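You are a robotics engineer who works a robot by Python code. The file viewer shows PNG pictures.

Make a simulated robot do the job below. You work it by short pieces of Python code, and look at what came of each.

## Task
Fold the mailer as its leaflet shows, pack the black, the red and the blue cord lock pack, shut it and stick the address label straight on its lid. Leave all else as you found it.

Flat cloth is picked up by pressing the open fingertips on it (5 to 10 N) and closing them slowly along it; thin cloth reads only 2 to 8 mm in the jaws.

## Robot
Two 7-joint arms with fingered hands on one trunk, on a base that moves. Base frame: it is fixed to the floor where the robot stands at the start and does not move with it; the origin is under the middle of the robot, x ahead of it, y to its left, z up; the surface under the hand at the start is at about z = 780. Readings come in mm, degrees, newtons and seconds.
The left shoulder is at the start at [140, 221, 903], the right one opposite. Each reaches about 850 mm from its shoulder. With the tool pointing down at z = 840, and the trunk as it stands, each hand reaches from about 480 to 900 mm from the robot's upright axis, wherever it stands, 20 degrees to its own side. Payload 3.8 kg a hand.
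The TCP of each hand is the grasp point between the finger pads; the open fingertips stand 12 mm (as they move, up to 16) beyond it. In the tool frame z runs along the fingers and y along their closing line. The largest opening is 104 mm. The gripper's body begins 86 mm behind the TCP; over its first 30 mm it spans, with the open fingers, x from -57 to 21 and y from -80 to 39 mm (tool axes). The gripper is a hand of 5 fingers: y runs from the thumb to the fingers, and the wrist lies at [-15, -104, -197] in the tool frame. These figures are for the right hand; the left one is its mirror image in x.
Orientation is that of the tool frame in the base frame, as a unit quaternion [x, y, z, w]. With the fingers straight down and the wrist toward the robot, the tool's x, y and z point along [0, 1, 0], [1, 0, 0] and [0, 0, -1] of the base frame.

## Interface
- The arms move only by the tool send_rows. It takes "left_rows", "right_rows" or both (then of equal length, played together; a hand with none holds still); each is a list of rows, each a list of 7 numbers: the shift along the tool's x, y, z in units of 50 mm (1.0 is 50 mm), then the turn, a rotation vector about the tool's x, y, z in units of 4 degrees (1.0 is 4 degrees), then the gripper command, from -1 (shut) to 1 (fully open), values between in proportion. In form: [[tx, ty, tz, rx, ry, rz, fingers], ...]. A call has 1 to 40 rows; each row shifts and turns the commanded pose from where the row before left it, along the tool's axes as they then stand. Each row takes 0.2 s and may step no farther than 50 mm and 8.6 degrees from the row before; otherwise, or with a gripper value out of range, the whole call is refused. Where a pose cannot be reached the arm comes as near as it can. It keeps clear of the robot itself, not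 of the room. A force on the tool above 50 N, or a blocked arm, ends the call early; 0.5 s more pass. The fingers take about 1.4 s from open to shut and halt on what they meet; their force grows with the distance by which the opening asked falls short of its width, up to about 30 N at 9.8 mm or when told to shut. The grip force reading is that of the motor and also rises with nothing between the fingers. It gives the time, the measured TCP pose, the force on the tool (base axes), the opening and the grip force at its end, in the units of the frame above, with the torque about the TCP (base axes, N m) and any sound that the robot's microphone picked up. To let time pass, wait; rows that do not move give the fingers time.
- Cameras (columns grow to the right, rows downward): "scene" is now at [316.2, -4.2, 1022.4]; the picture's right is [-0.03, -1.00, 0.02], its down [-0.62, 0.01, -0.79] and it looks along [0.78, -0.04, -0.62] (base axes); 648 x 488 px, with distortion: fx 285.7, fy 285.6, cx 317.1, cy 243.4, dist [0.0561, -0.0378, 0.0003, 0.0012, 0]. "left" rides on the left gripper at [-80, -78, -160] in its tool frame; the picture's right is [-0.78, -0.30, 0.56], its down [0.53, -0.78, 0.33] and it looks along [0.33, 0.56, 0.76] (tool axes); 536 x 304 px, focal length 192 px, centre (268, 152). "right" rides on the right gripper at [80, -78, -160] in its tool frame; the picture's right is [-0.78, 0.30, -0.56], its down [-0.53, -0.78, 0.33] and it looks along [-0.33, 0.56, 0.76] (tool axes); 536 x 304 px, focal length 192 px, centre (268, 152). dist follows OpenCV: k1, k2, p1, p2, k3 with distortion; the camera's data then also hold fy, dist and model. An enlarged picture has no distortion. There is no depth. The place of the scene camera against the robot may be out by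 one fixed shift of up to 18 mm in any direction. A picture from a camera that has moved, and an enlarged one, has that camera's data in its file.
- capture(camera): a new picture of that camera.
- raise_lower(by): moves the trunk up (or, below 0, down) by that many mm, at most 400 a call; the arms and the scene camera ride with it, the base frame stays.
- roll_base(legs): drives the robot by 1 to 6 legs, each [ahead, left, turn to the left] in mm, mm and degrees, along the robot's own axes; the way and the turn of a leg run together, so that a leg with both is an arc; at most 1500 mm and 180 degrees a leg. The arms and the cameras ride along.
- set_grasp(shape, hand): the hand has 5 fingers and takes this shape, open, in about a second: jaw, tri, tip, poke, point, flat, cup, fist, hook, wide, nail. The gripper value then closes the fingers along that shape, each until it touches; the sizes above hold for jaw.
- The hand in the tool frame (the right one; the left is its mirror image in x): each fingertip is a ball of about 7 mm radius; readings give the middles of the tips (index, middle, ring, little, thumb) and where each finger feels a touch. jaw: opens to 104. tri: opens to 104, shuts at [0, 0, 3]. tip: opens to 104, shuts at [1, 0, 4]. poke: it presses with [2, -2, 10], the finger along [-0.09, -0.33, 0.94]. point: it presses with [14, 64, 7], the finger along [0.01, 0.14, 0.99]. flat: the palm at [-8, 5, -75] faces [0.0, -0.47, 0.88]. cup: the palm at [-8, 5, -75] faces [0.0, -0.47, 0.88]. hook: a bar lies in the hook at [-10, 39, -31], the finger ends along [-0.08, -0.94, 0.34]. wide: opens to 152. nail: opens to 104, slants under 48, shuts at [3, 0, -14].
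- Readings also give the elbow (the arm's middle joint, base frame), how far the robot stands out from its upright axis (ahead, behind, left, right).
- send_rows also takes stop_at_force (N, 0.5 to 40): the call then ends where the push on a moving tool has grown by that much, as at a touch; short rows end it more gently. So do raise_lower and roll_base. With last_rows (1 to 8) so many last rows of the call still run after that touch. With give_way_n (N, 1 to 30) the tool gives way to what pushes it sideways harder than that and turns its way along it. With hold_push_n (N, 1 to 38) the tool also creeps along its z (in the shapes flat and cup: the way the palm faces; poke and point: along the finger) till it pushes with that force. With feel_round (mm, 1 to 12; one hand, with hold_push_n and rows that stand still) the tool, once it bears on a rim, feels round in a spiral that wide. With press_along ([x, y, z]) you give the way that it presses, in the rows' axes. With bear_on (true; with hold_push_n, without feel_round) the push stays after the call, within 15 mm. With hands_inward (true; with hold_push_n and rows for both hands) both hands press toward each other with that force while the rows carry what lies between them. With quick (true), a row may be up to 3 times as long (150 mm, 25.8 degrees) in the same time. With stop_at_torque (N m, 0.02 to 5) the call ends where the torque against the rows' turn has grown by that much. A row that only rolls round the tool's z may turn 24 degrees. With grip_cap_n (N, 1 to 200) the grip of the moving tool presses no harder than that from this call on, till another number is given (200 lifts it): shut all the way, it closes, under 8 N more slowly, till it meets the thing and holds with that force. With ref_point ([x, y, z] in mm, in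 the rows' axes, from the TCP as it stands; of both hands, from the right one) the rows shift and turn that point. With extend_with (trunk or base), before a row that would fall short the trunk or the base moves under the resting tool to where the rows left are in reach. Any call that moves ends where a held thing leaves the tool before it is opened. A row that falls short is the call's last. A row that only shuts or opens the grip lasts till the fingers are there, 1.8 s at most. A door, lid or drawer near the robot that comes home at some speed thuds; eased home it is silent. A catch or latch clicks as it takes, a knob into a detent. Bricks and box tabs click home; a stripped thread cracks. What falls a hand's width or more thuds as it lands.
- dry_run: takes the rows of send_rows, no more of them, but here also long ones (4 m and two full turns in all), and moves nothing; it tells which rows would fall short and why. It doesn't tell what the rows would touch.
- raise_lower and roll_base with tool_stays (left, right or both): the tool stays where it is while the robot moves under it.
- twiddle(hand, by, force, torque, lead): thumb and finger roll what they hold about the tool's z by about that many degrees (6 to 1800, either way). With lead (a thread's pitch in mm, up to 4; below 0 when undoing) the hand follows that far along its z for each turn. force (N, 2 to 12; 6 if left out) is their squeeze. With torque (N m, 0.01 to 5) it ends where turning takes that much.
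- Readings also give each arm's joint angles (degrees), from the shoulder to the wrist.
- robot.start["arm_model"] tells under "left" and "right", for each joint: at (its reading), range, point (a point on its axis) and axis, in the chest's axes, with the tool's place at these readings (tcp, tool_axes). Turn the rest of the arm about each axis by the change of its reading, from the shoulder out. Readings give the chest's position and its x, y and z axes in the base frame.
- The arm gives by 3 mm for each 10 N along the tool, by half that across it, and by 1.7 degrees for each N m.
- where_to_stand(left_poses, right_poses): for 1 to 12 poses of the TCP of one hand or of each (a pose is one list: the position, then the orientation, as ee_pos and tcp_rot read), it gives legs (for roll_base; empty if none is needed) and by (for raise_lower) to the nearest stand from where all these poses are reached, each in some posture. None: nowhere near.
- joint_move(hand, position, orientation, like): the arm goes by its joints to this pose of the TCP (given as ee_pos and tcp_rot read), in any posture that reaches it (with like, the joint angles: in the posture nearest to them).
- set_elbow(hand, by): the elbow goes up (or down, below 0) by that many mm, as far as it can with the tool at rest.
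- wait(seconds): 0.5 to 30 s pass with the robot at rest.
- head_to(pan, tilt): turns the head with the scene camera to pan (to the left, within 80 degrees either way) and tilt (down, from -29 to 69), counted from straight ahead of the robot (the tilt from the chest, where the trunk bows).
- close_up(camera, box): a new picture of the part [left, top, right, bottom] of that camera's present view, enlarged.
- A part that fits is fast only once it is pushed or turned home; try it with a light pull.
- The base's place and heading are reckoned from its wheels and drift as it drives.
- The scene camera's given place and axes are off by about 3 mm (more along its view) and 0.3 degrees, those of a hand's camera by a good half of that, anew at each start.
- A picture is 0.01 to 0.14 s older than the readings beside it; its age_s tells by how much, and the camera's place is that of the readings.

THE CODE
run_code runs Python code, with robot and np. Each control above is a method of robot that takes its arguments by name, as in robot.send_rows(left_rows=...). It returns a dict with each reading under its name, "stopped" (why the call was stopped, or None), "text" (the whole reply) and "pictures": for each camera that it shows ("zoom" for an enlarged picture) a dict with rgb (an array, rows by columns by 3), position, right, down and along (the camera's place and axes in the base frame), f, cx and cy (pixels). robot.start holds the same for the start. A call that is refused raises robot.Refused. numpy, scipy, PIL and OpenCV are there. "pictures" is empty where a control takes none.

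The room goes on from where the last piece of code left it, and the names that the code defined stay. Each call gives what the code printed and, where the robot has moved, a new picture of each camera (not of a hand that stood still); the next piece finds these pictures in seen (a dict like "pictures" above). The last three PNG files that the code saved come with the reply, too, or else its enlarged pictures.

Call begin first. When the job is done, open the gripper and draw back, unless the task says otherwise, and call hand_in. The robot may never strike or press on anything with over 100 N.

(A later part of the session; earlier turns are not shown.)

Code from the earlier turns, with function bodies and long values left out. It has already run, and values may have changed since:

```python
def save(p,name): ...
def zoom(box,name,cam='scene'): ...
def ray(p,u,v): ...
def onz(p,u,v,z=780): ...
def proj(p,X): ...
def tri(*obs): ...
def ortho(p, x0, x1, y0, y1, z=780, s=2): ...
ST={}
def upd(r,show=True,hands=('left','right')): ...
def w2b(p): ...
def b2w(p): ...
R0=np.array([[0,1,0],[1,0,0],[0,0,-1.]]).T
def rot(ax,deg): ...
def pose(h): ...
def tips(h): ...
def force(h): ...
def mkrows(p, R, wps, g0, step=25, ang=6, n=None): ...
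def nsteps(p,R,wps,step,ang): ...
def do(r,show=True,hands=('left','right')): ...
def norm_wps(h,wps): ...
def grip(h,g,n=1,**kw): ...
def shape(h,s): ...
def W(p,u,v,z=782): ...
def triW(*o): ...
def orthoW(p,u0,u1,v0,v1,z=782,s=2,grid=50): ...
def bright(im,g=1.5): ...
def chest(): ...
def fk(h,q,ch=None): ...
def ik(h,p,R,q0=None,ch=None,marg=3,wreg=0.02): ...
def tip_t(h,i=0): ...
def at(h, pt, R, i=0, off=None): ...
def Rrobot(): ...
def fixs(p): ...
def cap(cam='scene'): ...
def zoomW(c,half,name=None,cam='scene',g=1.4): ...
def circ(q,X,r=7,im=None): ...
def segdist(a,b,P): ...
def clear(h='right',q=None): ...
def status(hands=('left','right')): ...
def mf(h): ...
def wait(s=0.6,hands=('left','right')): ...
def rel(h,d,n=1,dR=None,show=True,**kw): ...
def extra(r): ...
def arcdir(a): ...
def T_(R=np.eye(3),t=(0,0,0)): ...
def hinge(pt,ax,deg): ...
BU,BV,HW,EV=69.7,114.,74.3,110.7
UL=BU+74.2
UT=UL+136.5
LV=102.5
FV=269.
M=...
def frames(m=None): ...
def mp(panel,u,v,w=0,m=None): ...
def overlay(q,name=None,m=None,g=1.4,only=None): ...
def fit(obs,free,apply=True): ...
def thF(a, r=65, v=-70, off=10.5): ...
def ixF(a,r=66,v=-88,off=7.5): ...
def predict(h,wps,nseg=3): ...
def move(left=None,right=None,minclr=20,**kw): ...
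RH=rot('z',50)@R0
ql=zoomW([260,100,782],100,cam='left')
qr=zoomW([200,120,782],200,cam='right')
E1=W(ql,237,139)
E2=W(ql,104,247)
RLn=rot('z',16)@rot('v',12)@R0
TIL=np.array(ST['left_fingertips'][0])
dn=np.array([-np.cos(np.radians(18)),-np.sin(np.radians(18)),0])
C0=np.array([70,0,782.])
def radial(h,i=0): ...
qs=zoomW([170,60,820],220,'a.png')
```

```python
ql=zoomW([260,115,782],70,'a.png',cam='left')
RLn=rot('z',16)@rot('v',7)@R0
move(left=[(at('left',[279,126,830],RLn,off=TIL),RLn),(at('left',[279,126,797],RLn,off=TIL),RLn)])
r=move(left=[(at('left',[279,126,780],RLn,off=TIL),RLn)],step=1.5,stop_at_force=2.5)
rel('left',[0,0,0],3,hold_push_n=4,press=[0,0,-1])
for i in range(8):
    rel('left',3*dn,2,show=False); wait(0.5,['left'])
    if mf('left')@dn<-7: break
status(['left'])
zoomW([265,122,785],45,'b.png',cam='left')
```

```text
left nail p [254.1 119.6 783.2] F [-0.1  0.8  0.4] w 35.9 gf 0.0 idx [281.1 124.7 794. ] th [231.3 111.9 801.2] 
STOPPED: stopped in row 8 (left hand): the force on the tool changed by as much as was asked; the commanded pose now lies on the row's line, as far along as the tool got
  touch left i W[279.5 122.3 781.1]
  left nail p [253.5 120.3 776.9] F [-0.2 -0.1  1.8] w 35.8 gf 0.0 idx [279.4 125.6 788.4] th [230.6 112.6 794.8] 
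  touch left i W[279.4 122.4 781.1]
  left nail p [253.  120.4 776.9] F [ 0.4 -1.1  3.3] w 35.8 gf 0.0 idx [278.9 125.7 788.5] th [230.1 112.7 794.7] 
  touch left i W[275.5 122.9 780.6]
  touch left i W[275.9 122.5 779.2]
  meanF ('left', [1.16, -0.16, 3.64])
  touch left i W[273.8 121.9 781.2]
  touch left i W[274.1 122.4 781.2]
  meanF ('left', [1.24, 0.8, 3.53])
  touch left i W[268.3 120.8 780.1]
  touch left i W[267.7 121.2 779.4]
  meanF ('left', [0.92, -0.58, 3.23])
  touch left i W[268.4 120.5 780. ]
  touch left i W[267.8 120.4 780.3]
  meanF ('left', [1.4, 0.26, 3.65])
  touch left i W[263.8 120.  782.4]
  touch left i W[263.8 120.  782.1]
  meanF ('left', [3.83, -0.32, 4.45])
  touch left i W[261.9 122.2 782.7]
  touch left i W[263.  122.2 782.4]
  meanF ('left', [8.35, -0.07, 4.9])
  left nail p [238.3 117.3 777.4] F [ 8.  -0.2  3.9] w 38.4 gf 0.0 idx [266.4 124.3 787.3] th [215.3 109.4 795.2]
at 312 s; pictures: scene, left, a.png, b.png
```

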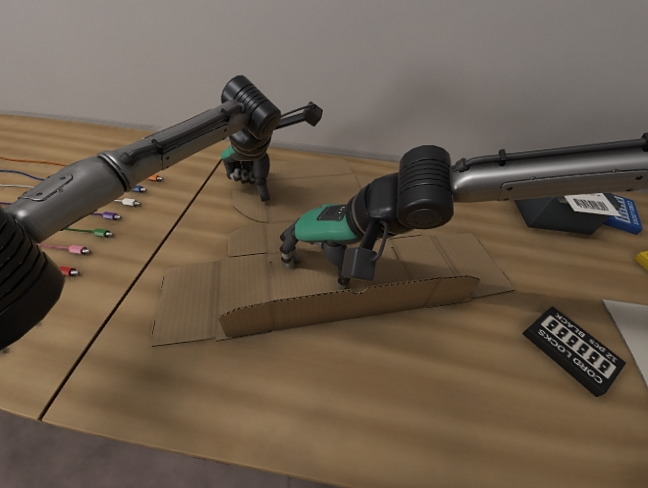

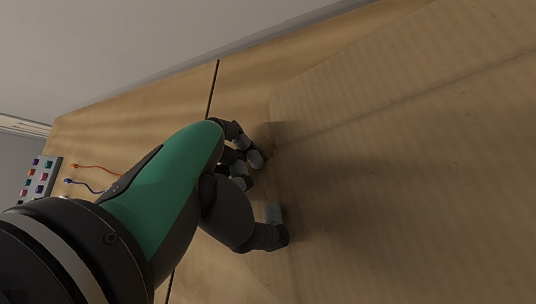

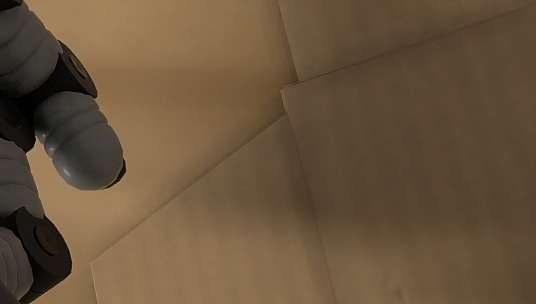

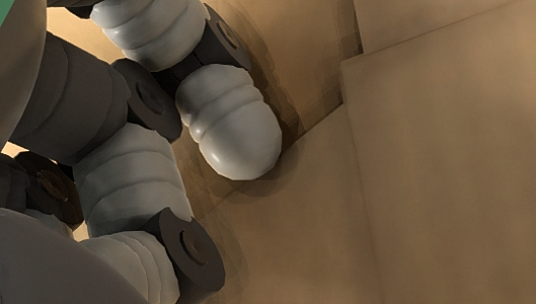

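```python
QUIET={'right','left'}
def liftstep(dz,push,n=4):
    rd,rr=radial('left'); tg=np.array([-rd[2],0,rd[0]])
    pr=-rd+np.array([0,-0.15,0])
    rel('left',tg*dz-rd*(dz*dz/(2*rr)+0.3*rd[2]*dz),n,hold_push_n=push,press=pr/np.linalg.norm(pr),show=False)
    do(robot.wait(seconds=0.5),False); f=mf('left'); rd,rr=radial('left'); tg=np.array([-rd[2],0,rd[0]])
    print('idx',tips('left')[0],'ang %.1f r %.1f Frad %.1f Ftan %.1f Fv %.1f'%(np.degrees(np.arcsin(rd[2])),rr,f@rd,f@tg,f[1]))
    return np.linalg.norm(f)
for k in range(11):
    if liftstep(8,8)<1.2: break
qs=zoomW([170,60,820],220,'a.png')
```

```text
idx [265.3 125.9 792.8] ang 2.0 r 195.4 Frad 9.5 Ftan -0.7 Fv 2.9
idx [265.6 124.3 799.9] ang 4.1 r 196.1 Frad 8.2 Ftan -0.6 Fv 3.8
idx [265.3 124.3 808.8] ang 6.7 r 196.6 Frad 7.8 Ftan -0.6 Fv 2.2
idx [265.1 125.  815.8] ang 8.7 r 197.4 Frad 7.6 Ftan -0.7 Fv 2.2
idx [262.9 125.6 824.2] ang 11.2 r 196.7 Frad 7.3 Ftan -0.7 Fv 2.5
idx [262.6 123.8 832.8] ang 13.7 r 198.2 Frad 6.9 Ftan -0.8 Fv 2.6
idx [256.7 124.9 841.1] ang 16.4 r 194.6 Frad 6.7 Ftan -1.2 Fv 2.7
idx [255.5 125.1 846.7] ang 18.1 r 195.2 Frad 7.6 Ftan -1.3 Fv 2.1
idx [253.  124.1 855.5] ang 20.8 r 195.7 Frad 8.7 Ftan -1.3 Fv 1.9
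idx [249.4 124.1 865.3] ang 23.8 r 196.1 Frad 6.6 Ftan -1.5 Fv 2.2
idx [245.2 124.2 871.1] ang 25.9 r 194.8 Frad 6.9 Ftan -1.1 Fv 1.7
at 331 s; pictures: scene, left, a.png
```

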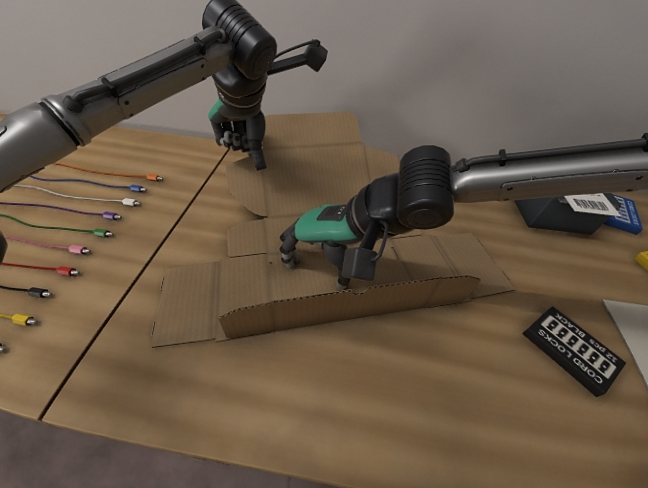

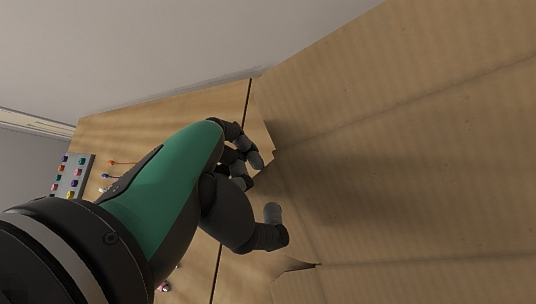

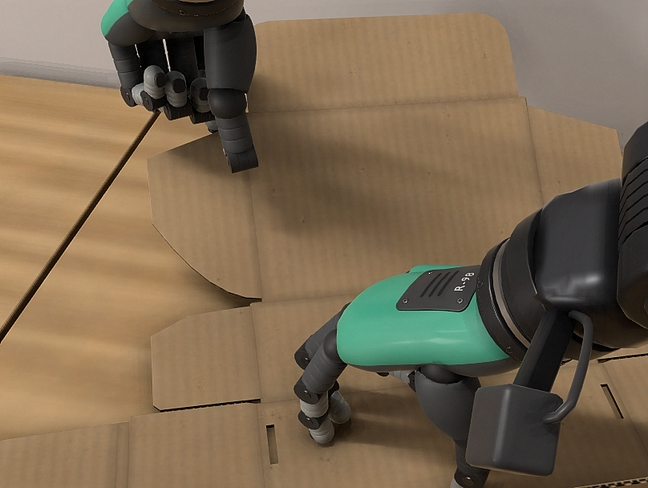

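```python
for k in range(14):
    ang=np.degrees(np.arcsin(radial('left')[0][2]))
    if ang>64: break
    if liftstep(11,7 if ang<45 else 5)<1.0: break
qs=zoomW([130,60,880],220,'a.png'); status(); print(ST['left_joint angles'])
```

```text
idx [238.9 124.  880.9] ang 29.3 r 193.8 Frad 6.0 Ftan -1.1 Fv 2.0
idx [229.5 121.3 887.7] ang 32.5 r 189.1 Frad 0.0 Ftan 0.1 Fv 0.0
  left nail p [203.8 115.9 876.9] F [0.8 0.3 0.5] w 35.5 gf 0.0 idx [229.5 121.3 887.7] th [181.  108.1 894.9] 
  right tri p [ 12.1  35.7 793.6] F [-1.7 -0.8 20.1] w 70.7 gf 0.6 idx [ 32.5  74.9 790.3] th [-17.5   0.4 791.3] clr 41
[103.8, 8.5, -76.1, 61.1, 53.8, -88.2, 65.1]
at 335 s; pictures: scene, left, a.png
```

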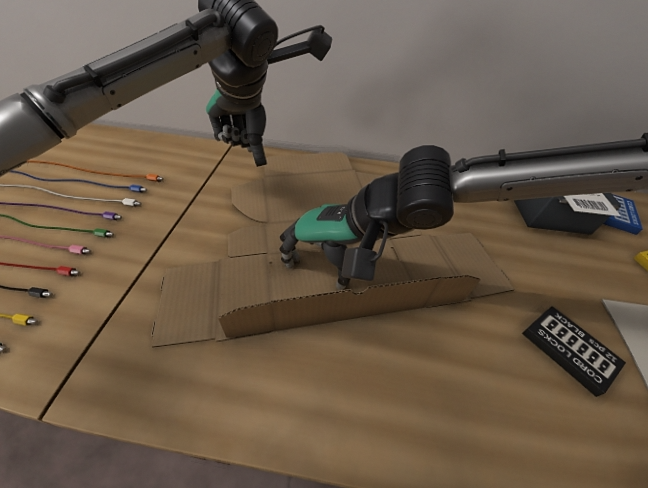

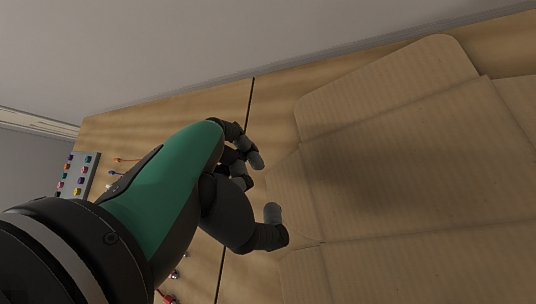

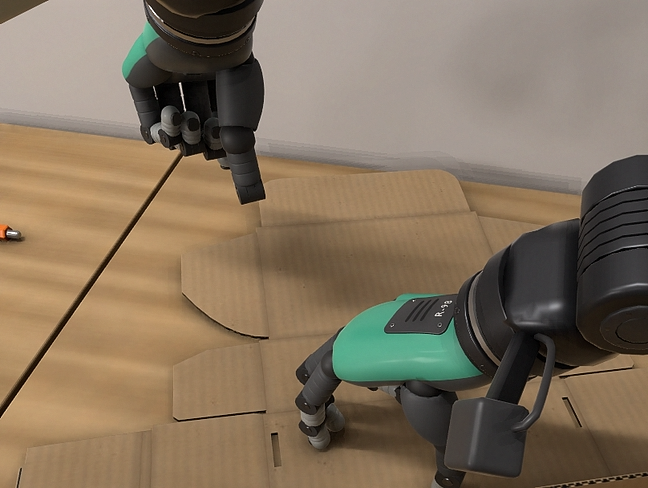

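```python
ql=zoomW([230,110,800],130,cam='left')
fit([(qs,'lid',(UT,-LV),(477,211)),(qs,'wL',(UL+108,169),(181,256)),(qs,'wL',(UL+60,169),(182,294)),(qs,'lid',(UL+3,LV),(269,338)),(qs,'eBL',(BU+57,175.3),(173,367)),(qs,'eBL',(BU+3,175.3),(174,420))],['B','lid','wL'])
overlay(qs,'a.png');overlay(ql,'b.png'); print(mp('wL',UT-5,LV),mp('wL',UL+108,169))
```

```text
{'B': -3.1, 'lid': 9.3, 'wL': -1.7} err [1.5 1.2 0.9 0.6 1.1 2.3]
[273.8 106.3 792.2] [249.1 172.2 787.7]
at 335 s; pictures: a.png, b.png
```

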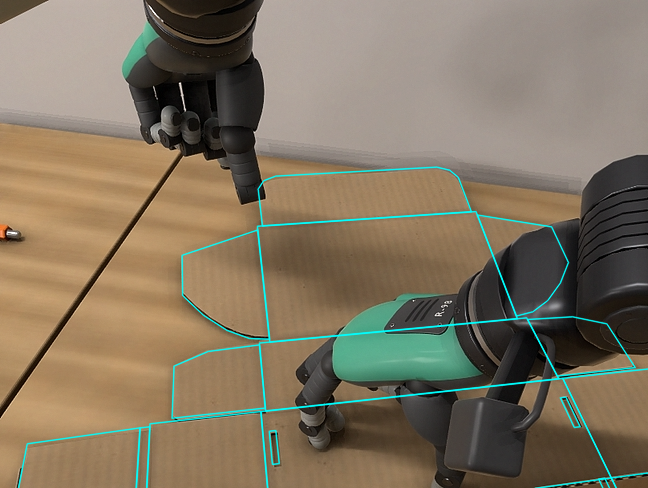

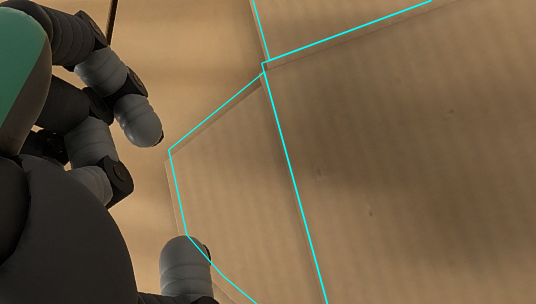

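```python
QUIET={'right'}
M.update(B=0,lid=5,wL=0)
RLn=rot('z',12)@rot('v',14)@R0
move(left=[(at('left',[285,128,860],RLn,off=TIL),RLn),(at('left',[285,126,789.5],RLn,off=TIL),RLn)])
zoomW([265,122,790],45,'a.png',cam='left')
for i in range(6):
    rel('left',[-5,-1.2,0],2); wait(0.5,['left'])
    if mf('left')@dn<-3: break
zoomW([260,122,790],45,'b.png',cam='left')
```

```text
>> left hand out of reach, approached as far as the arm can: row 2 (row 2: the arm is stretched; short by 8.0 mm and 1.0 degrees)
  left nail p [250.6 122.8 857.1] F [0.3 0.7 0.6] w 35.7 gf 0.0 idx [277.5 126.8 865.1] th [229.4 116.7 877.5] 
  left nail p [246.2 122.  856. ] F [-1.  -0.5 -0.3] w 35.7 gf 0.1 idx [273.  126.1 864. ] th [224.9 115.9 876.4] 
  meanF ('left', [-0.34, -0.33, 0.37])
  left nail p [242.4 121.5 854.2] F [ 0.1  0.9 -0.1] w 35.7 gf 0.0 idx [269.2 125.6 862.2] th [221.1 115.5 874.6] 
  meanF ('left', [0.14, 0.19, -0.08])
  left nail p [235.5 120.4 854.8] F [ 0.2 -0.1 -1. ] w 35.7 gf 0.1 idx [262.4 124.5 862.8] th [214.3 114.4 875.2] 
  meanF ('left', [0.23, 0.15, -0.07])
  left nail p [230.  119.8 855.6] F [ 0.4  1.  -0.9] w 35.7 gf 0.1 idx [256.8 123.9 863.7] th [208.7 113.8 875.9] 
  meanF ('left', [0.08, -0.2, -0.1])
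  left nail p [225.3 117.7 854.8] F [ 0.1  0.2 -0.2] w 35.7 gf 0.1 idx [252.2 121.7 862.8] th [204.1 111.6 875.2] 
  meanF ('left', [0.19, 0.11, -0.48])
  left nail p [220.  115.1 856.1] F [ 0.2  0.3 -0.3] w 35.7 gf 0.0 idx [246.8 119.2 864.1] th [198.7 109.1 876.5] 
  meanF ('left', [0.08, 0.1, 0.28])
at 343 s; pictures: scene, left, a.png, b.png
```

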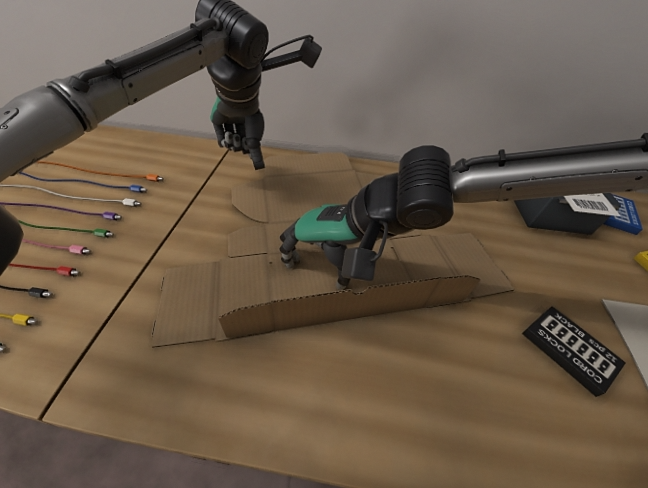

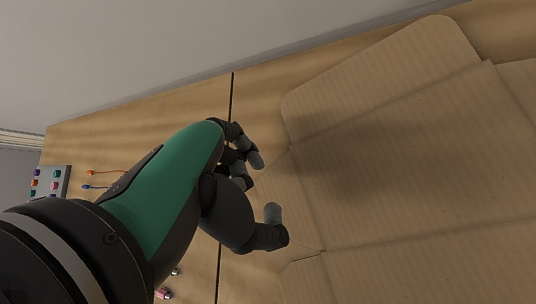

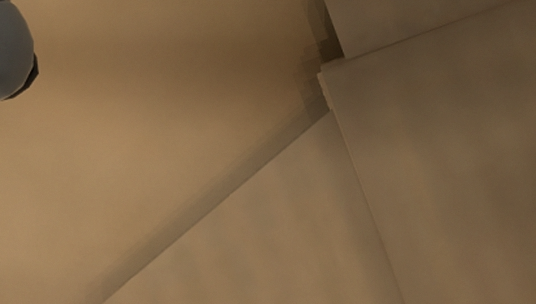

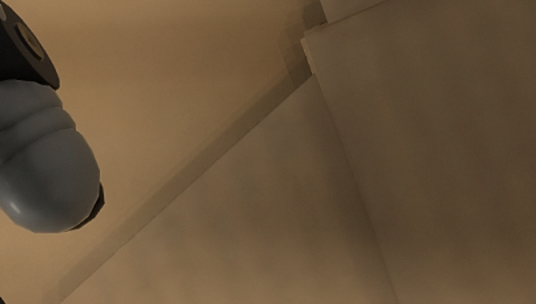

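```python
_mv2=move
def move(*a,**k):
    r=_mv2(*a,**k)
    if not k.get('dry') and 'out of reach' in r['text']: raise Exception('fell short')
    return r
RLn=rot('z',8)@rot('v',10)@R0
move(left=[(at('left',[279,128,825],RLn,off=TIL),RLn),(at('left',[280,126,790],RLn,off=TIL),RLn)],step=15)
zoomW([265,122,790],45,'a.png',cam='left')
for i in range(5):
    rel('left',[-5,-1.2,0.5*i],2); wait(0.5,['left'])
    if mf('left')@dn<-3: break
zoomW([260,122,790],45,'b.png',cam='left')
```

```text
left nail p [254.2 124.  780.4] F [-0.3 -0.1 -0.4] w 35.7 gf 0.1 idx [280.8 125.7 789.9] th [231.4 119.5 799.5] 
  left nail p [249.3 124.4 779.5] F [-0.9 -0.   0.4] w 35.7 gf 0.0 idx [276.  126.1 789. ] th [226.6 119.9 798.6] 
  meanF ('left', [0.0, 0.0, -0.1])
  left nail p [243.  122.  780.5] F [-0.2 -0.1 -0.2] w 35.7 gf 0.1 idx [269.6 123.8 790.1] th [220.2 117.5 799.6] 
  meanF ('left', [-0.16, -0.14, 0.05])
  touch left i W[263.1 121.4 789.2]
  left nail p [238.7 121.3 780.9] F [ 2.3 -0.3  1.1] w 37.0 gf 0.1 idx [267.1 123.9 788.6] th [215.8 116.8 800. ] 
  touch left i W[262.4 121.7 789.1]
  meanF ('left', [2.65, 0.48, 0.56])
  touch left i W[261.7 124.3 793.8]
  left nail p [235.4 122.5 784.7] F [8.2 0.9 0.5] w 38.7 gf 0.1 idx [265.3 125.5 793.5] th [212.6 118.  803.8] 
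  touch left i W[262.1 123.2 791.1]
  meanF ('left', [7.77, 1.08, 0.83])
at 350 s; pictures: scene, left, a.png, b.png
```

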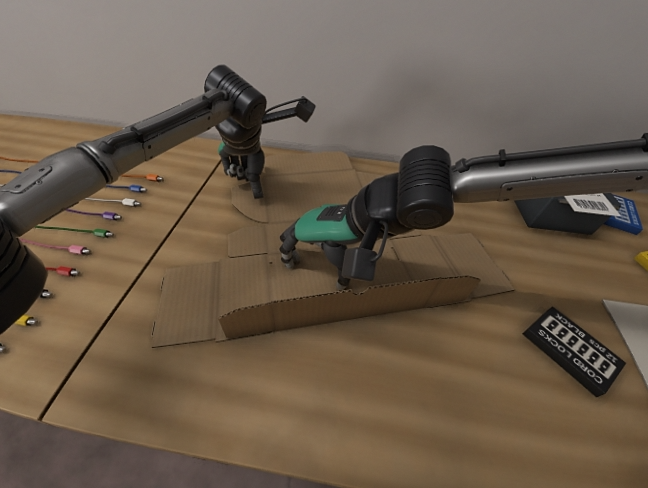

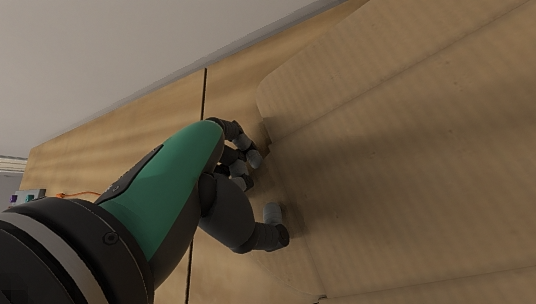

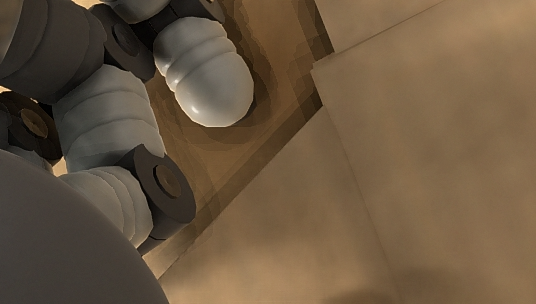

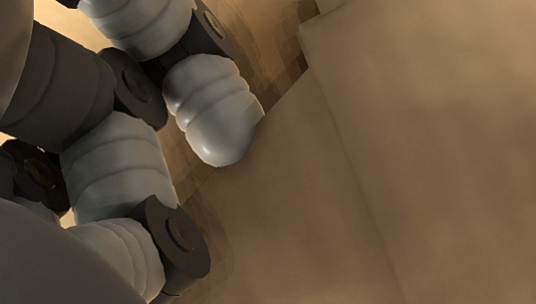

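```python
QUIET={'right','left'}
for k in range(18):
    ang=np.degrees(np.arcsin(radial('left')[0][2]))
    if ang>47: break
    if liftstep(11,5 if ang<30 else 3.5)<0.8: break
qs=zoomW([130,60,880],220,'a.png'); status(); print(ST['left_joint angles'],ST.get('left_touch'),ST['left_fingertips'][0]); zoomW(tips('left')[0],45,'b.png',cam='left')
```

```text
idx [263.4 125.  806.4] ang 6.0 r 194.5 Frad 7.1 Ftan 0.4 Fv 1.6
idx [263.7 124.5 815. ] ang 8.5 r 195.8 Frad 3.3 Ftan -0.5 Fv 0.9
idx [259.9 124.8 825.3] ang 11.7 r 193.9 Frad 4.3 Ftan -0.2 Fv 1.1
idx [256.  124.2 836.2] ang 15.1 r 192.6 Frad 3.4 Ftan -0.4 Fv 1.0
idx [253.1 125.7 845.6] ang 18.0 r 192.6 Frad 4.8 Ftan -1.1 Fv 0.9
idx [247.4 123.5 857.6] ang 22.0 r 191.3 Frad 3.7 Ftan -0.9 Fv 1.2
idx [244.5 124.4 867.5] ang 25.0 r 192.6 Frad 3.9 Ftan -0.6 Fv 1.5
idx [237.5 123.5 875.9] ang 28.2 r 190.1 Frad 4.1 Ftan -1.2 Fv 0.6
idx [229.1 123.2 885.3] ang 32.0 r 187.6 Frad 4.0 Ftan -1.0 Fv 1.3
idx [223.1 124.2 893. ] ang 35.0 r 186.8 Frad 2.6 Ftan -1.2 Fv 0.3
idx [215.  123.7 901. ] ang 38.4 r 185.1 Frad 1.8 Ftan -1.4 Fv 0.1
idx [204.8 123.1 907.5] ang 42.0 r 181.5 Frad 1.8 Ftan -1.0 Fv -0.2
idx [196.9 123.1 912.9] ang 45.0 r 179.5 Frad 0.6 Ftan -1.3 Fv 0.8
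idx [185.6 123.1 918. ] ang 48.8 r 175.4 Frad 1.2 Ftan -1.5 Fv -0.3
  left nail p [157.9 121.3 909. ] F [2.3 0.3 0.2] w 36.3 gf 0.1 idx [185.6 123.1 918. ] th [135.1 116.8 928.1] 
  right tri p [ 12.3  36.  793.6] F [-0.9 -1.4 20.3] w 71.0 gf 1.0 idx [ 32.7  75.1 790.3] th [-18.3   0.5 791.9] clr 42
[105.7, 15.6, -74.3, 74.2, 60.6, -92.7, 61.8] [[0.7, 21.1, -9.4], None, None, None, None] [-2.0, 25.7, -13.6]
at 375 s; pictures: scene, left, a.png, b.png
```

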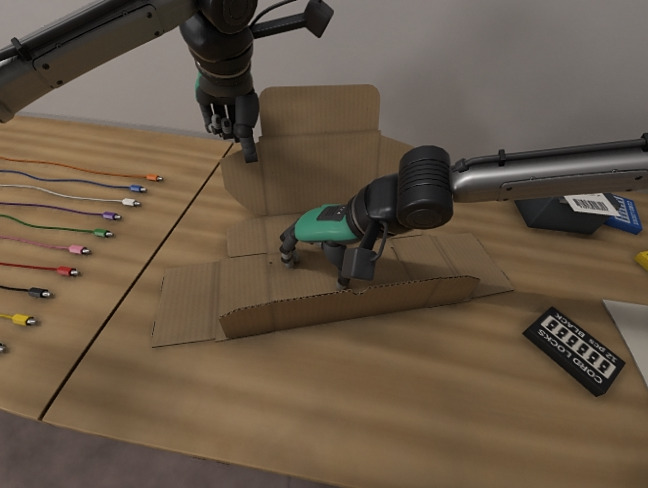

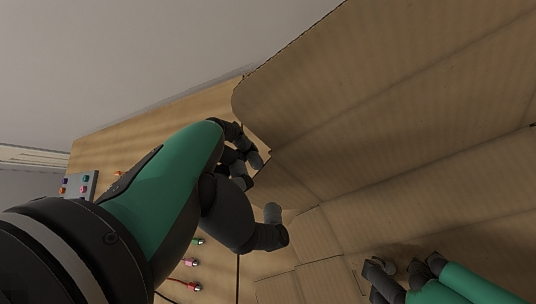

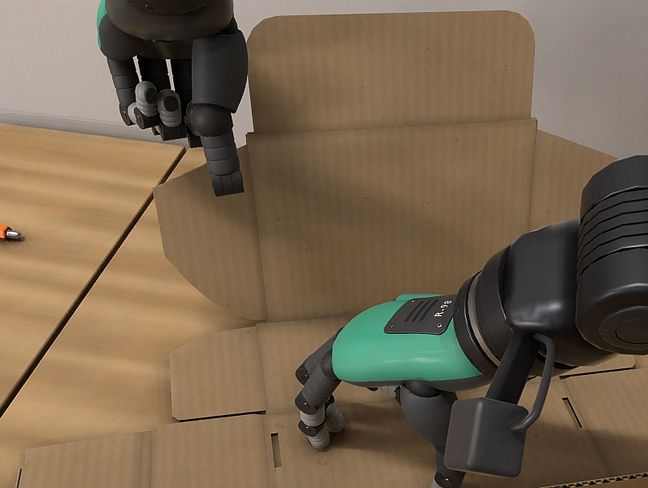

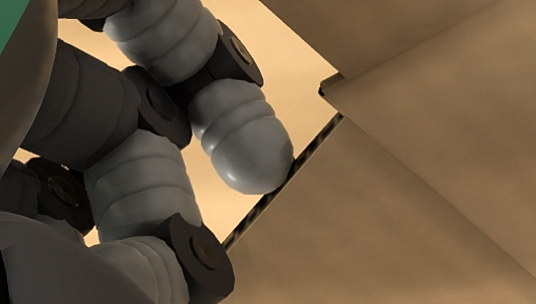

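```python
qr=zoomW([80,100,800],150,cam='right'); ql=zoomW([150,60,880],150,cam='left')
fit([(qs,'lid',(UT,-LV),(538,118)),(qs,'lid',(UT,LV),(247,132)),(qs,'wL',(UL+108,169),(154,188)),(qs,'lid',(UL+3,LV),(266,319)),(qs,'eBL',(BU+57,175.3),(169,352)),(qs,'eBL',(BU+3,175.3),(172,419)),(qs,'base',(51,105),(277,433)),(qs,'base',(51,-105),(563,397))],['x','y','B','lid','wL'])
overlay(qs,'a.png');overlay(ql,'b.png');overlay(qr,'c.png')
```

```text
{'x': 0.5, 'y': -3.3, 'B': 15.7, 'lid': 53.2, 'wL': 19.8} err [0.4 0.3 0.4 1.1 0.4 0.2 1.  2.1]
at 375 s; pictures: a.png, b.png, c.png
```

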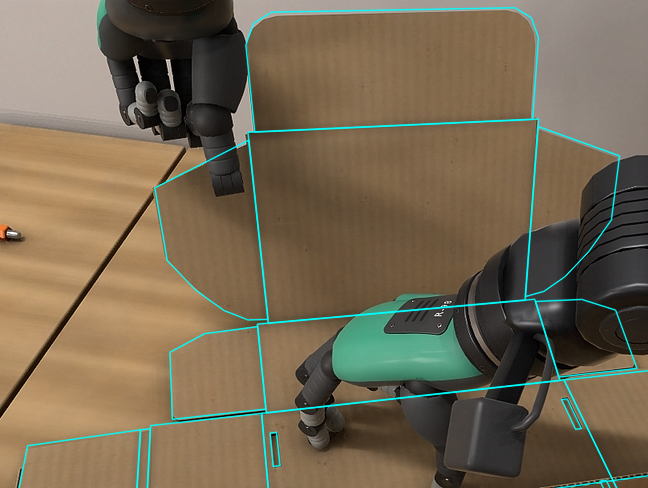

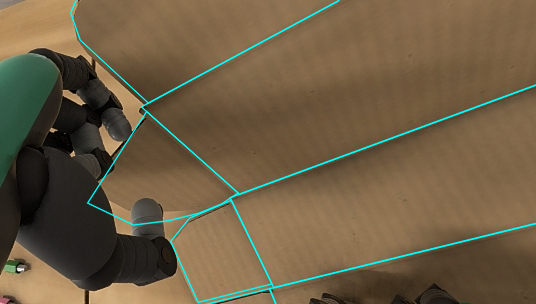

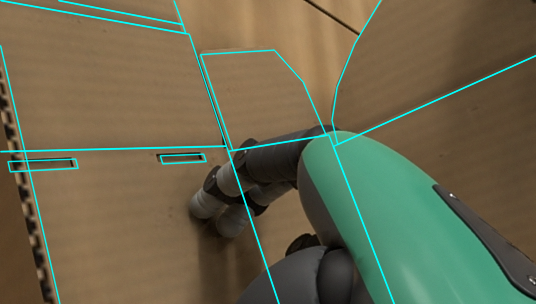

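```python
QUIET={'right'}
move(left=[(at('left',p_,RLn,off=TIL),RLn) for p_ in ([205,124,912],[228,125,897],[250,126,875],[268,127,855],[276,127,850])],step=8)
qs=zoomW([170,60,820],220); ql=zoomW([230,100,830],110,cam='left')
M.update(B=0,lid=30,wL=0)
overlay(qs,'a.png');overlay(ql,'b.png')
```

```text
left nail p [249.  123.5 840.4] F [-0.5 -1.5 -0.5] w 35.5 gf 0.1 idx [276.7 125.4 849.4] th [226.3 119.1 859.5]
at 379 s; pictures: scene, left, a.png, b.png
```

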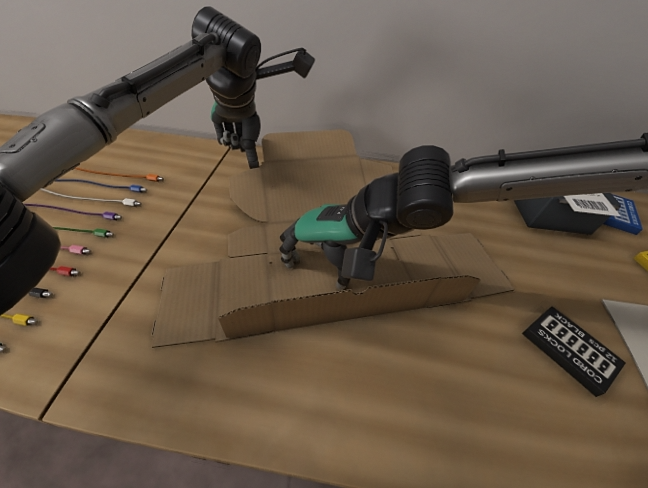

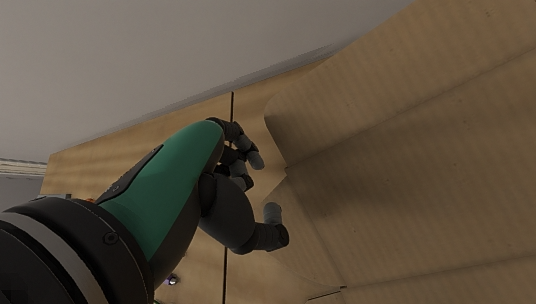

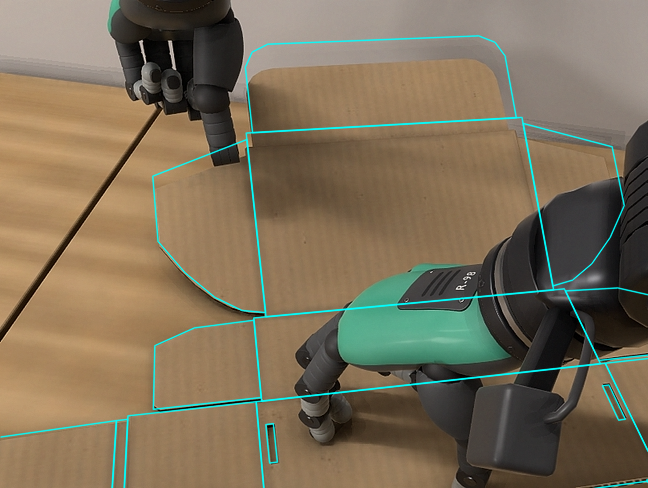

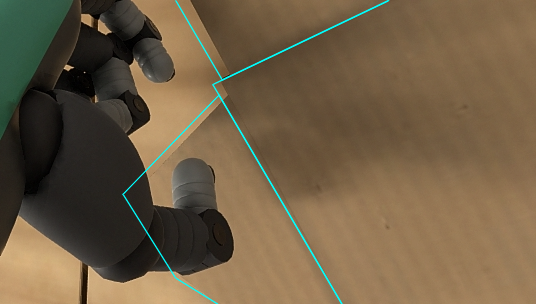

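```python
fit([(qs,'lid',(UT,-LV),(519,130)),(qs,'lid',(UT,LV),(247,145)),(ql,'lid',(UT,LV),(222,82))],['lid'])
def ixL(B,lid,d=106,v=124,off=-10): return mp('lid',UL+d,v,off,dict(M,B=B,lid=lid))
l0=M['lid']
move(left=[(at('left',ixL(0,l0,132,off=-14),RLn,off=TIL),RLn),(at('left',ixL(0,l0,107,off=-14),RLn,off=TIL),RLn)],step=6)
for B,l in ((3,l0+8),(8,l0+18),(13,50)):
    move(left=[(at('left',ixL(B,l,107),RLn,off=TIL),RLn)],step=6); wait(0.5,['left'])
zoomW(tips('left')[0],45,'b.png',cam='left'); qs=zoomW([130,60,880],220,'a.png')
```

```text
{'lid': 23.8} err [2.7 0.9 3.7]
  touch left i W[244.8 126.9 818.4] m W[247.3 138.3 822.2]
  left nail p [218.  123.4 805.1] F [3.6 0.6 1.9] w 37.4 gf 0.0 idx [246.5 126.6 813.3] th [195.3 119.1 824.4] 
  touch left i W[232.5 129.4 841.3] m W[235.7 140.4 845.7]
  left nail p [207.7 127.  827.8] F [ 2.7 -1.1  0.4] w 36.8 gf 0.1 idx [235.7 128.  837. ] th [185.  122.6 847. ] 
  touch left i W[233.1 129.9 840.7] m W[235.3 140.3 846.4]
  meanF ('left', [2.47, 0.0, 0.5])
  touch left i W[215.  127.7 870.7] m W[217.1 137.9 876.3]
  left nail p [190.7 124.6 858.3] F [2.1 3.6 0.8] w 36.4 gf 0.1 idx [218.7 128.1 866.9] th [168.  120.1 877.5] 
  touch left i W[215.6 126.6 869.5] m W[216.8 137.8 876.6]
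  meanF ('left', [1.96, 3.4, 0.56])
  touch left i W[192.3 125.4 892. ] m W[194.5 134.7 899.6]
  left nail p [170.2 123.  881. ] F [2.6 3.6 0.3] w 36.5 gf 0.1 idx [198.5 124.8 889.9] th [147.5 118.5 900.2] 
  touch left i W[193.5 125.4 892.1] m W[194.1 135.7 900.1]
  meanF ('left', [3.09, 3.66, 0.76])
at 387 s; pictures: scene, left, b.png, a.png
```

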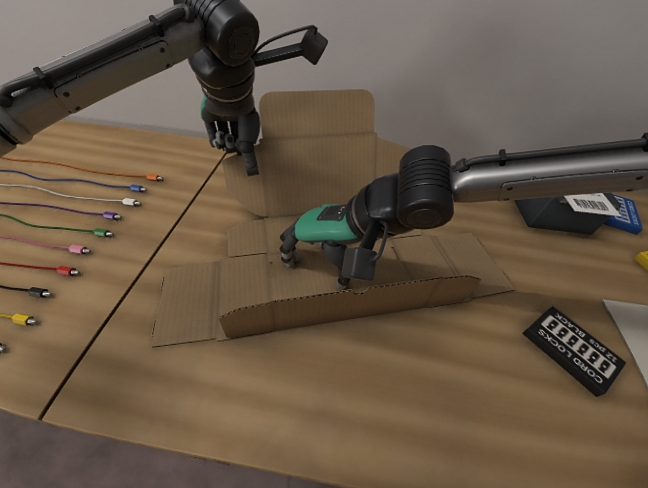

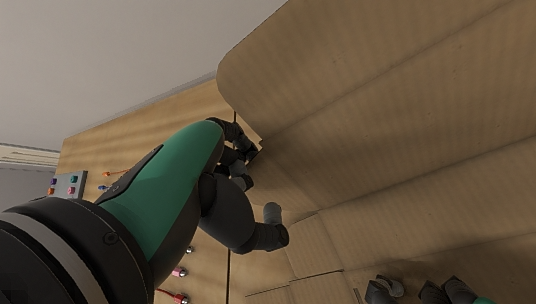

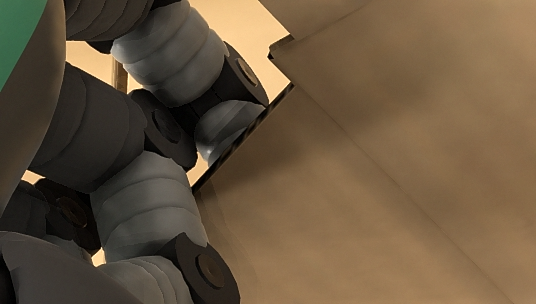

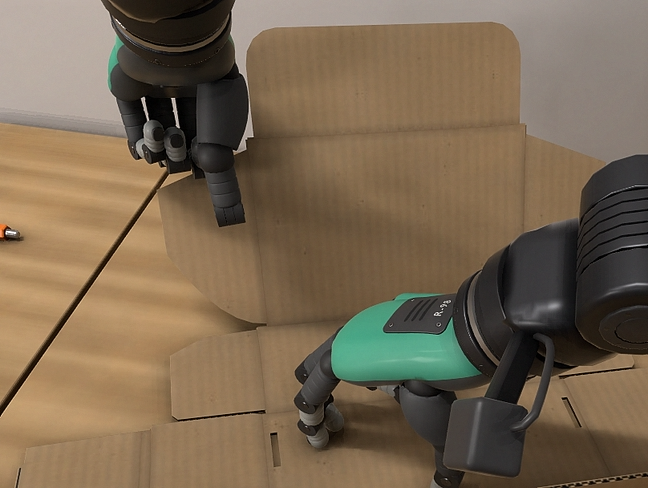

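```python
rel('left',[0,0,1.5],1,show=False)
move(left=[(None,None,-0.6)],show=False); grip('left',-0.6,2); grip('left',-1,3); wait(0.5,['left']); print(ST['left_fingertips'])
zoomW(tips('left')[0],45,'b.png',cam='left'); qs=zoomW([130,60,880],220,'a.png')
```

```text
touch left i W[193.9 125.3 893.6] m W[194.1 135.2 901.2]
  touch left i W[179.2 118.5 900.1]
STOPPED: stopped in row 1 (left hand): the held thing left the tool; the commanded pose is now the measured one
  touch left i W[187.1 120.7 892.6] m W[187.9 130.9 901.5]
  left nail p [169.3 119.9 881.4] F [ 2.1 -1.1  0.6] w 22.2 gf 0.0 idx [192.4 121.3 889.7] th [154.2 115.2 899.1] 
  touch left i W[176.9 122.  892.9] t W[174.6 122.5 894.2]
  left nail p [170.2 121.  882.4] F [2.6 0.2 2. ] w 4.7 gf 30.4 idx [182.5 119.1 894.7] th [169.9 119.5 901.6] 
  touch left i W[176.1 120.7 891.8] t W[174.6 122.1 893.8]
  meanF ('left', [2.89, -0.17, 2.13])
[[-3.6, 9.6, -14.2], [9.2, -2.4, -57.7], [25.0, -6.2, -64.8], [36.7, -5.7, -69.4], [-1.4, -3.5, -17.9]]
at 392 s; pictures: scene, left, b.png, a.png
```

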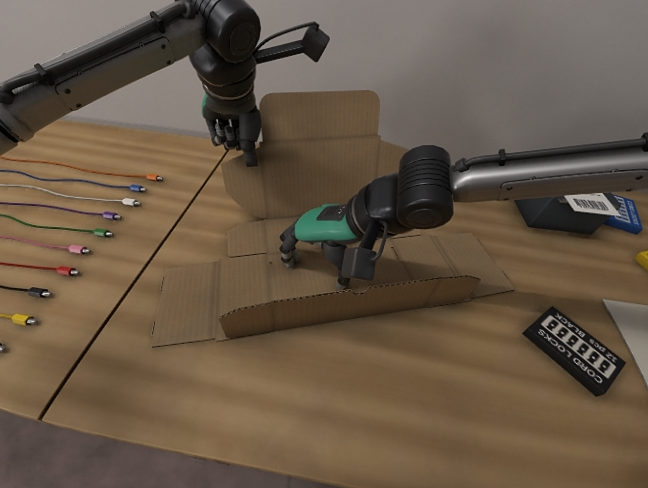

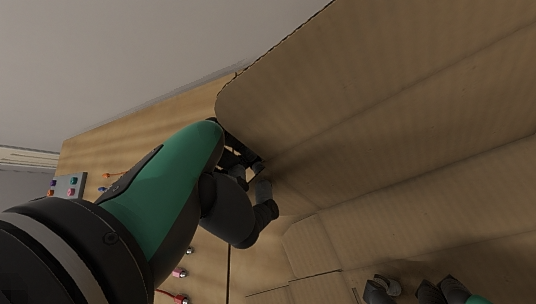

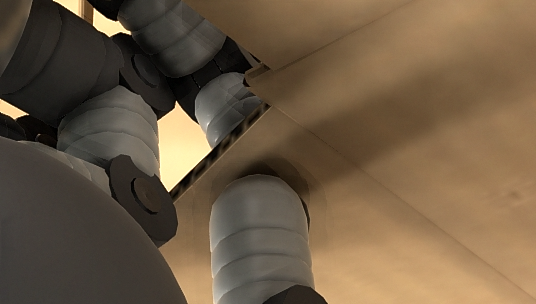

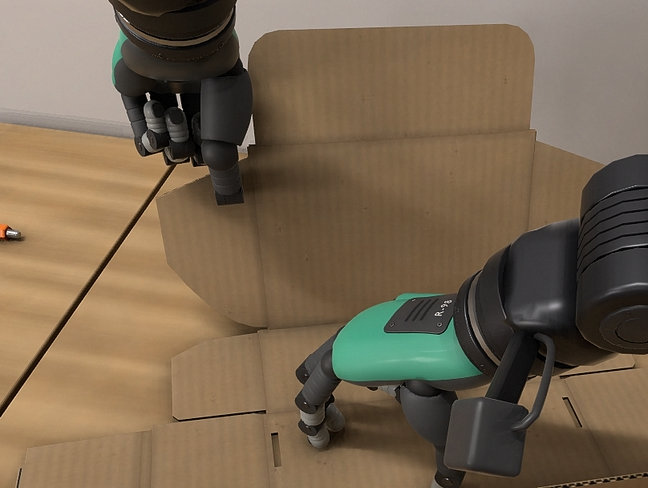

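```python
rel('right',[0,0,0],6,hold_push_n=30,bear_on=True)
pL,RL0=pose('left'); G0=np.array([175.4,121.3,893.]); GT=RL0.T@(G0-pL)
def gpos(B,phi,d=101):
    B,phi=np.radians([B,phi]); return np.array([70.2+74.2*np.cos(B)+d*np.cos(phi)-1.0,121.3,782+74.2*np.sin(B)+d*np.sin(phi)])
print(gpos(12,71))
for B,phi in ((22,73),(32,76),(42,80),(52,86)):
    Rr=rot('v',-(phi-71))@RL0
    move(left=[(gpos(B,phi)-Rr@GT,Rr)],step=4,ang=2); wait(0.5)
    if ST['left_grip_width']<1: break
qs=zoomW([110,60,900],240,'a.png'); qr=zoomW([80,100,820],150,'b.png',cam='right')
```

```text
touch left i W[175.2 120.4 891.9] t W[173.9 121.2 894.3]
  right tri p [ 11.7  36.6 793.6] F [-2.  -1.8 29.5] w 70.7 gf 0.2 idx [ 32.9  74.8 790.2] th [-18.5   0.7 791.2] clr 40
[174.7 121.3 892.9]
  touch left i W[166.7 120.9 905.1] t W[164.3 121.6 906. ]
  left nail p [161.9 120.1 895.9] F [ 1.1 -1.4 -1. ] w 3.2 gf 30.5 idx [172.6 117.9 908.4] th [159.6 117.1 915. ] 
  touch left i W[167.3 121.  905.5] t W[164.6 122.3 906.8]
  meanF ('left', [0.69, -1.26, -2.15]) ('right', [-1.36, -0.88, 29.42])
  touch left i W[156.3 120.4 918.4] t W[153.3 120.4 919.1]
  left nail p [151.2 120.  908.5] F [ 0.  -0.1 -3.1] w 3.3 gf 29.9 idx [161.2 117.7 921.6] th [147.8 116.8 927.4] 
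  touch left i W[157.1 120.  918.3] t W[152.7 120.8 919.8]
  meanF ('left', [0.22, -0.56, -2.85]) ('right', [-1.15, -1.6, 29.12])
  touch left i W[141.2 118.8 929.4] t W[137.3 119.2 930.5]
  left nail p [136.6 118.8 919.4] F [ 0.3 -2.2 -4.2] w 3.2 gf 30.0 idx [145.7 116.6 933.2] th [131.9 115.7 938.1] 
  touch left i W[140.6 118.7 929.9] t W[138.  118.7 930.2]
  meanF ('left', [0.5, -0.89, -3.7]) ('right', [-1.35, -1.02, 29.36])
  touch left i W[123.4 120.5 939.2] t W[120.5 119.3 939.2]
  left nail p [120.8 119.3 930. ] F [ 0.6 -5.4 -4.9] w 0.1 gf 29.7 idx [129.2 116.6 943.3] th [114.6 116.7 946.8] 
  touch left i W[123.3 119.6 939.2] t W[120.5 120.  940.9]
  meanF ('left', [0.44, -5.05, -4.38]) ('right', [-1.69, 0.28, 29.65])
at 401 s; pictures: scene, left, a.png, b.png
```

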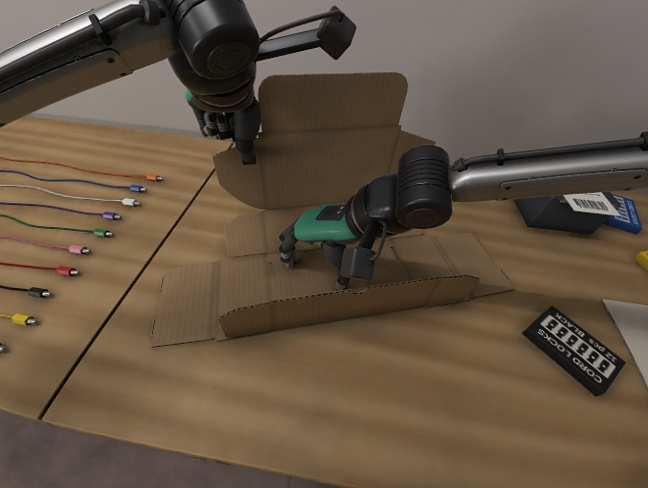

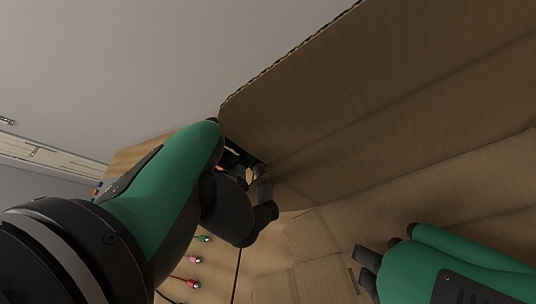

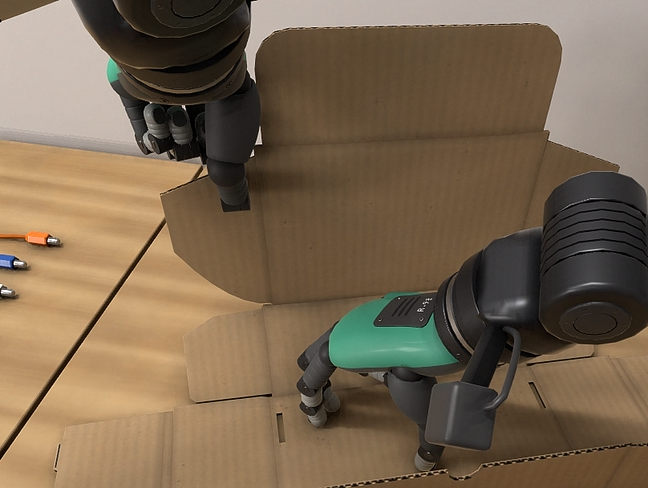

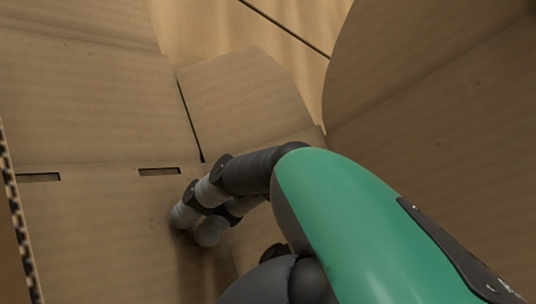

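```python
M.update(B=50,lid=35)
fit([(qs,'lid',(UT,-LV),(549,131)),(qs,'lid',(UT,LV),(256,145)),(qs,'wL',(UL+108,169),(161,195)),(qs,'lid',(UL+3,LV),(272,302)),(qs,'eBL',(BU+57,175.3),(182,333)),(qs,'eBL',(BU+3,175.3),(187,401)),(qs,'base',(51,105),(285,413)),(qs,'base',(51,-105),(529,382))],['x','y','B','lid','wL'])
for B,phi in ((62,92),(72,99)):
    Rr=rot('v',-(phi-71))@RL0
    move(left=[(gpos(B,phi)+[0,-3,0]-Rr@GT,Rr)],step=4,ang=2); wait(0.5)
qs=zoomW([110,60,900],240,'a.png'); qr=zoomW([80,100,820],150,'b.png',cam='right')
```

```text
{'x': 0.0, 'y': -3.8, 'B': 41.2, 'lid': 48.0, 'wL': 5.9} err [0.3 0.4 0.8 0.6 1.3 2.9 3.  1.5]
  touch left i W[100.2 118.4 943.9] t W[ 96.8 120.1 947.2]
  left nail p [ 98.8 118.4 935.6] F [ 1.1 -0.3 -3.9] w 0.2 gf 29.5 idx [105.7 115.7 949.7] th [ 91.1 115.9 950.1] 
  touch left i W[ 99.9 119.3 944.1] t W[ 97.2 119.3 946.5]
  meanF ('left', [0.99, -0.43, -2.96]) ('right', [-1.28, -1.41, 29.96])
  touch left i W[ 76.5 119.2 950.8] t W[ 73.  119.4 952.1]
  left nail p [ 76.1 118.  941.8] F [ 1.2  0.6 -4.3] w 0.0 gf 29.7 idx [ 81.2 115.4 956.6] th [ 66.6 115.7 955.3] 
  touch left i W[ 77.2 118.9 950.4] t W[ 73.3 120.2 953. ]
  meanF ('left', [1.78, 1.23, -4.96]) ('right', [-1.69, -1.7, 29.68])
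at 405 s; pictures: scene, left, a.png, b.png
```

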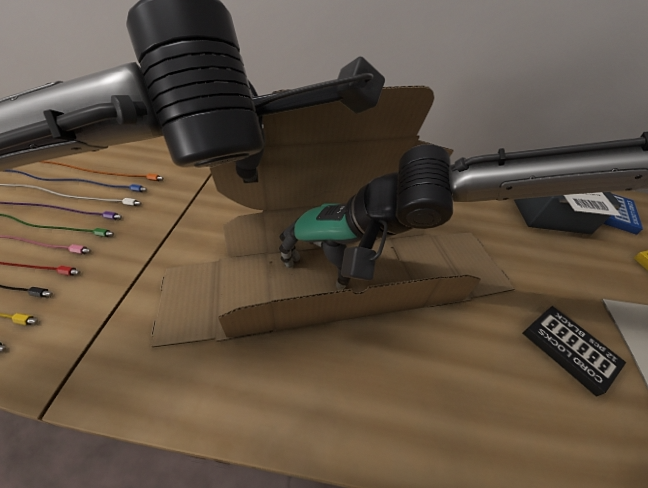

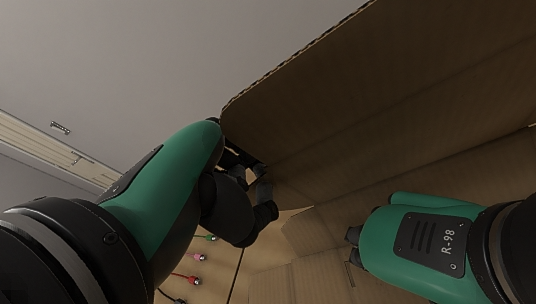

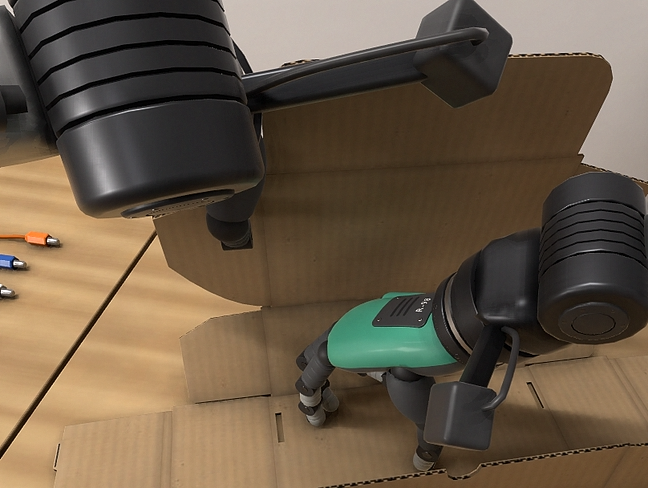

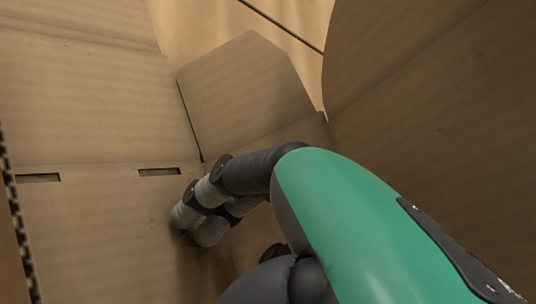

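```python
ql=zoomW(tips('left')[0],60,'c.png',cam='left')
fit([(qs,'lid',(UT,-LV),(584,155)),(qs,'wL',(UL+60,169),(167,264)),(qs,'lid',(UL+3,LV),(271,305)),(qs,'eBL',(BU+57,175.3),(180,338)),(qs,'eBL',(BU+3,175.3),(187,402)),(qr,'eBL',(BU+57,175.3),(253,28)),(qr,'eBL',(BU+3,175.3),(180,68)),(qs,'base',(51,105),(285,413)),(qs,'base',(51,-105),(529,382))],['x','y','B','lid','wL','eBL'])
overlay(qs,'a.png');overlay(qr,'b.png'); print(np.linalg.inv(frames()['lid'])@[75,119.5,951.5,1]-[UL,0,0,0])
```

```text
{'x': 0.0, 'y': -4.0, 'B': 61.3, 'lid': 42.6, 'wL': 0.5, 'eBL': 4.9} err [0.9 0.5 1.4 0.7 2.2 1.5 3.3 3.6 2.5]
[107.9 121.6   1.5   1. ]
at 405 s; pictures: c.png, a.png, b.png
```

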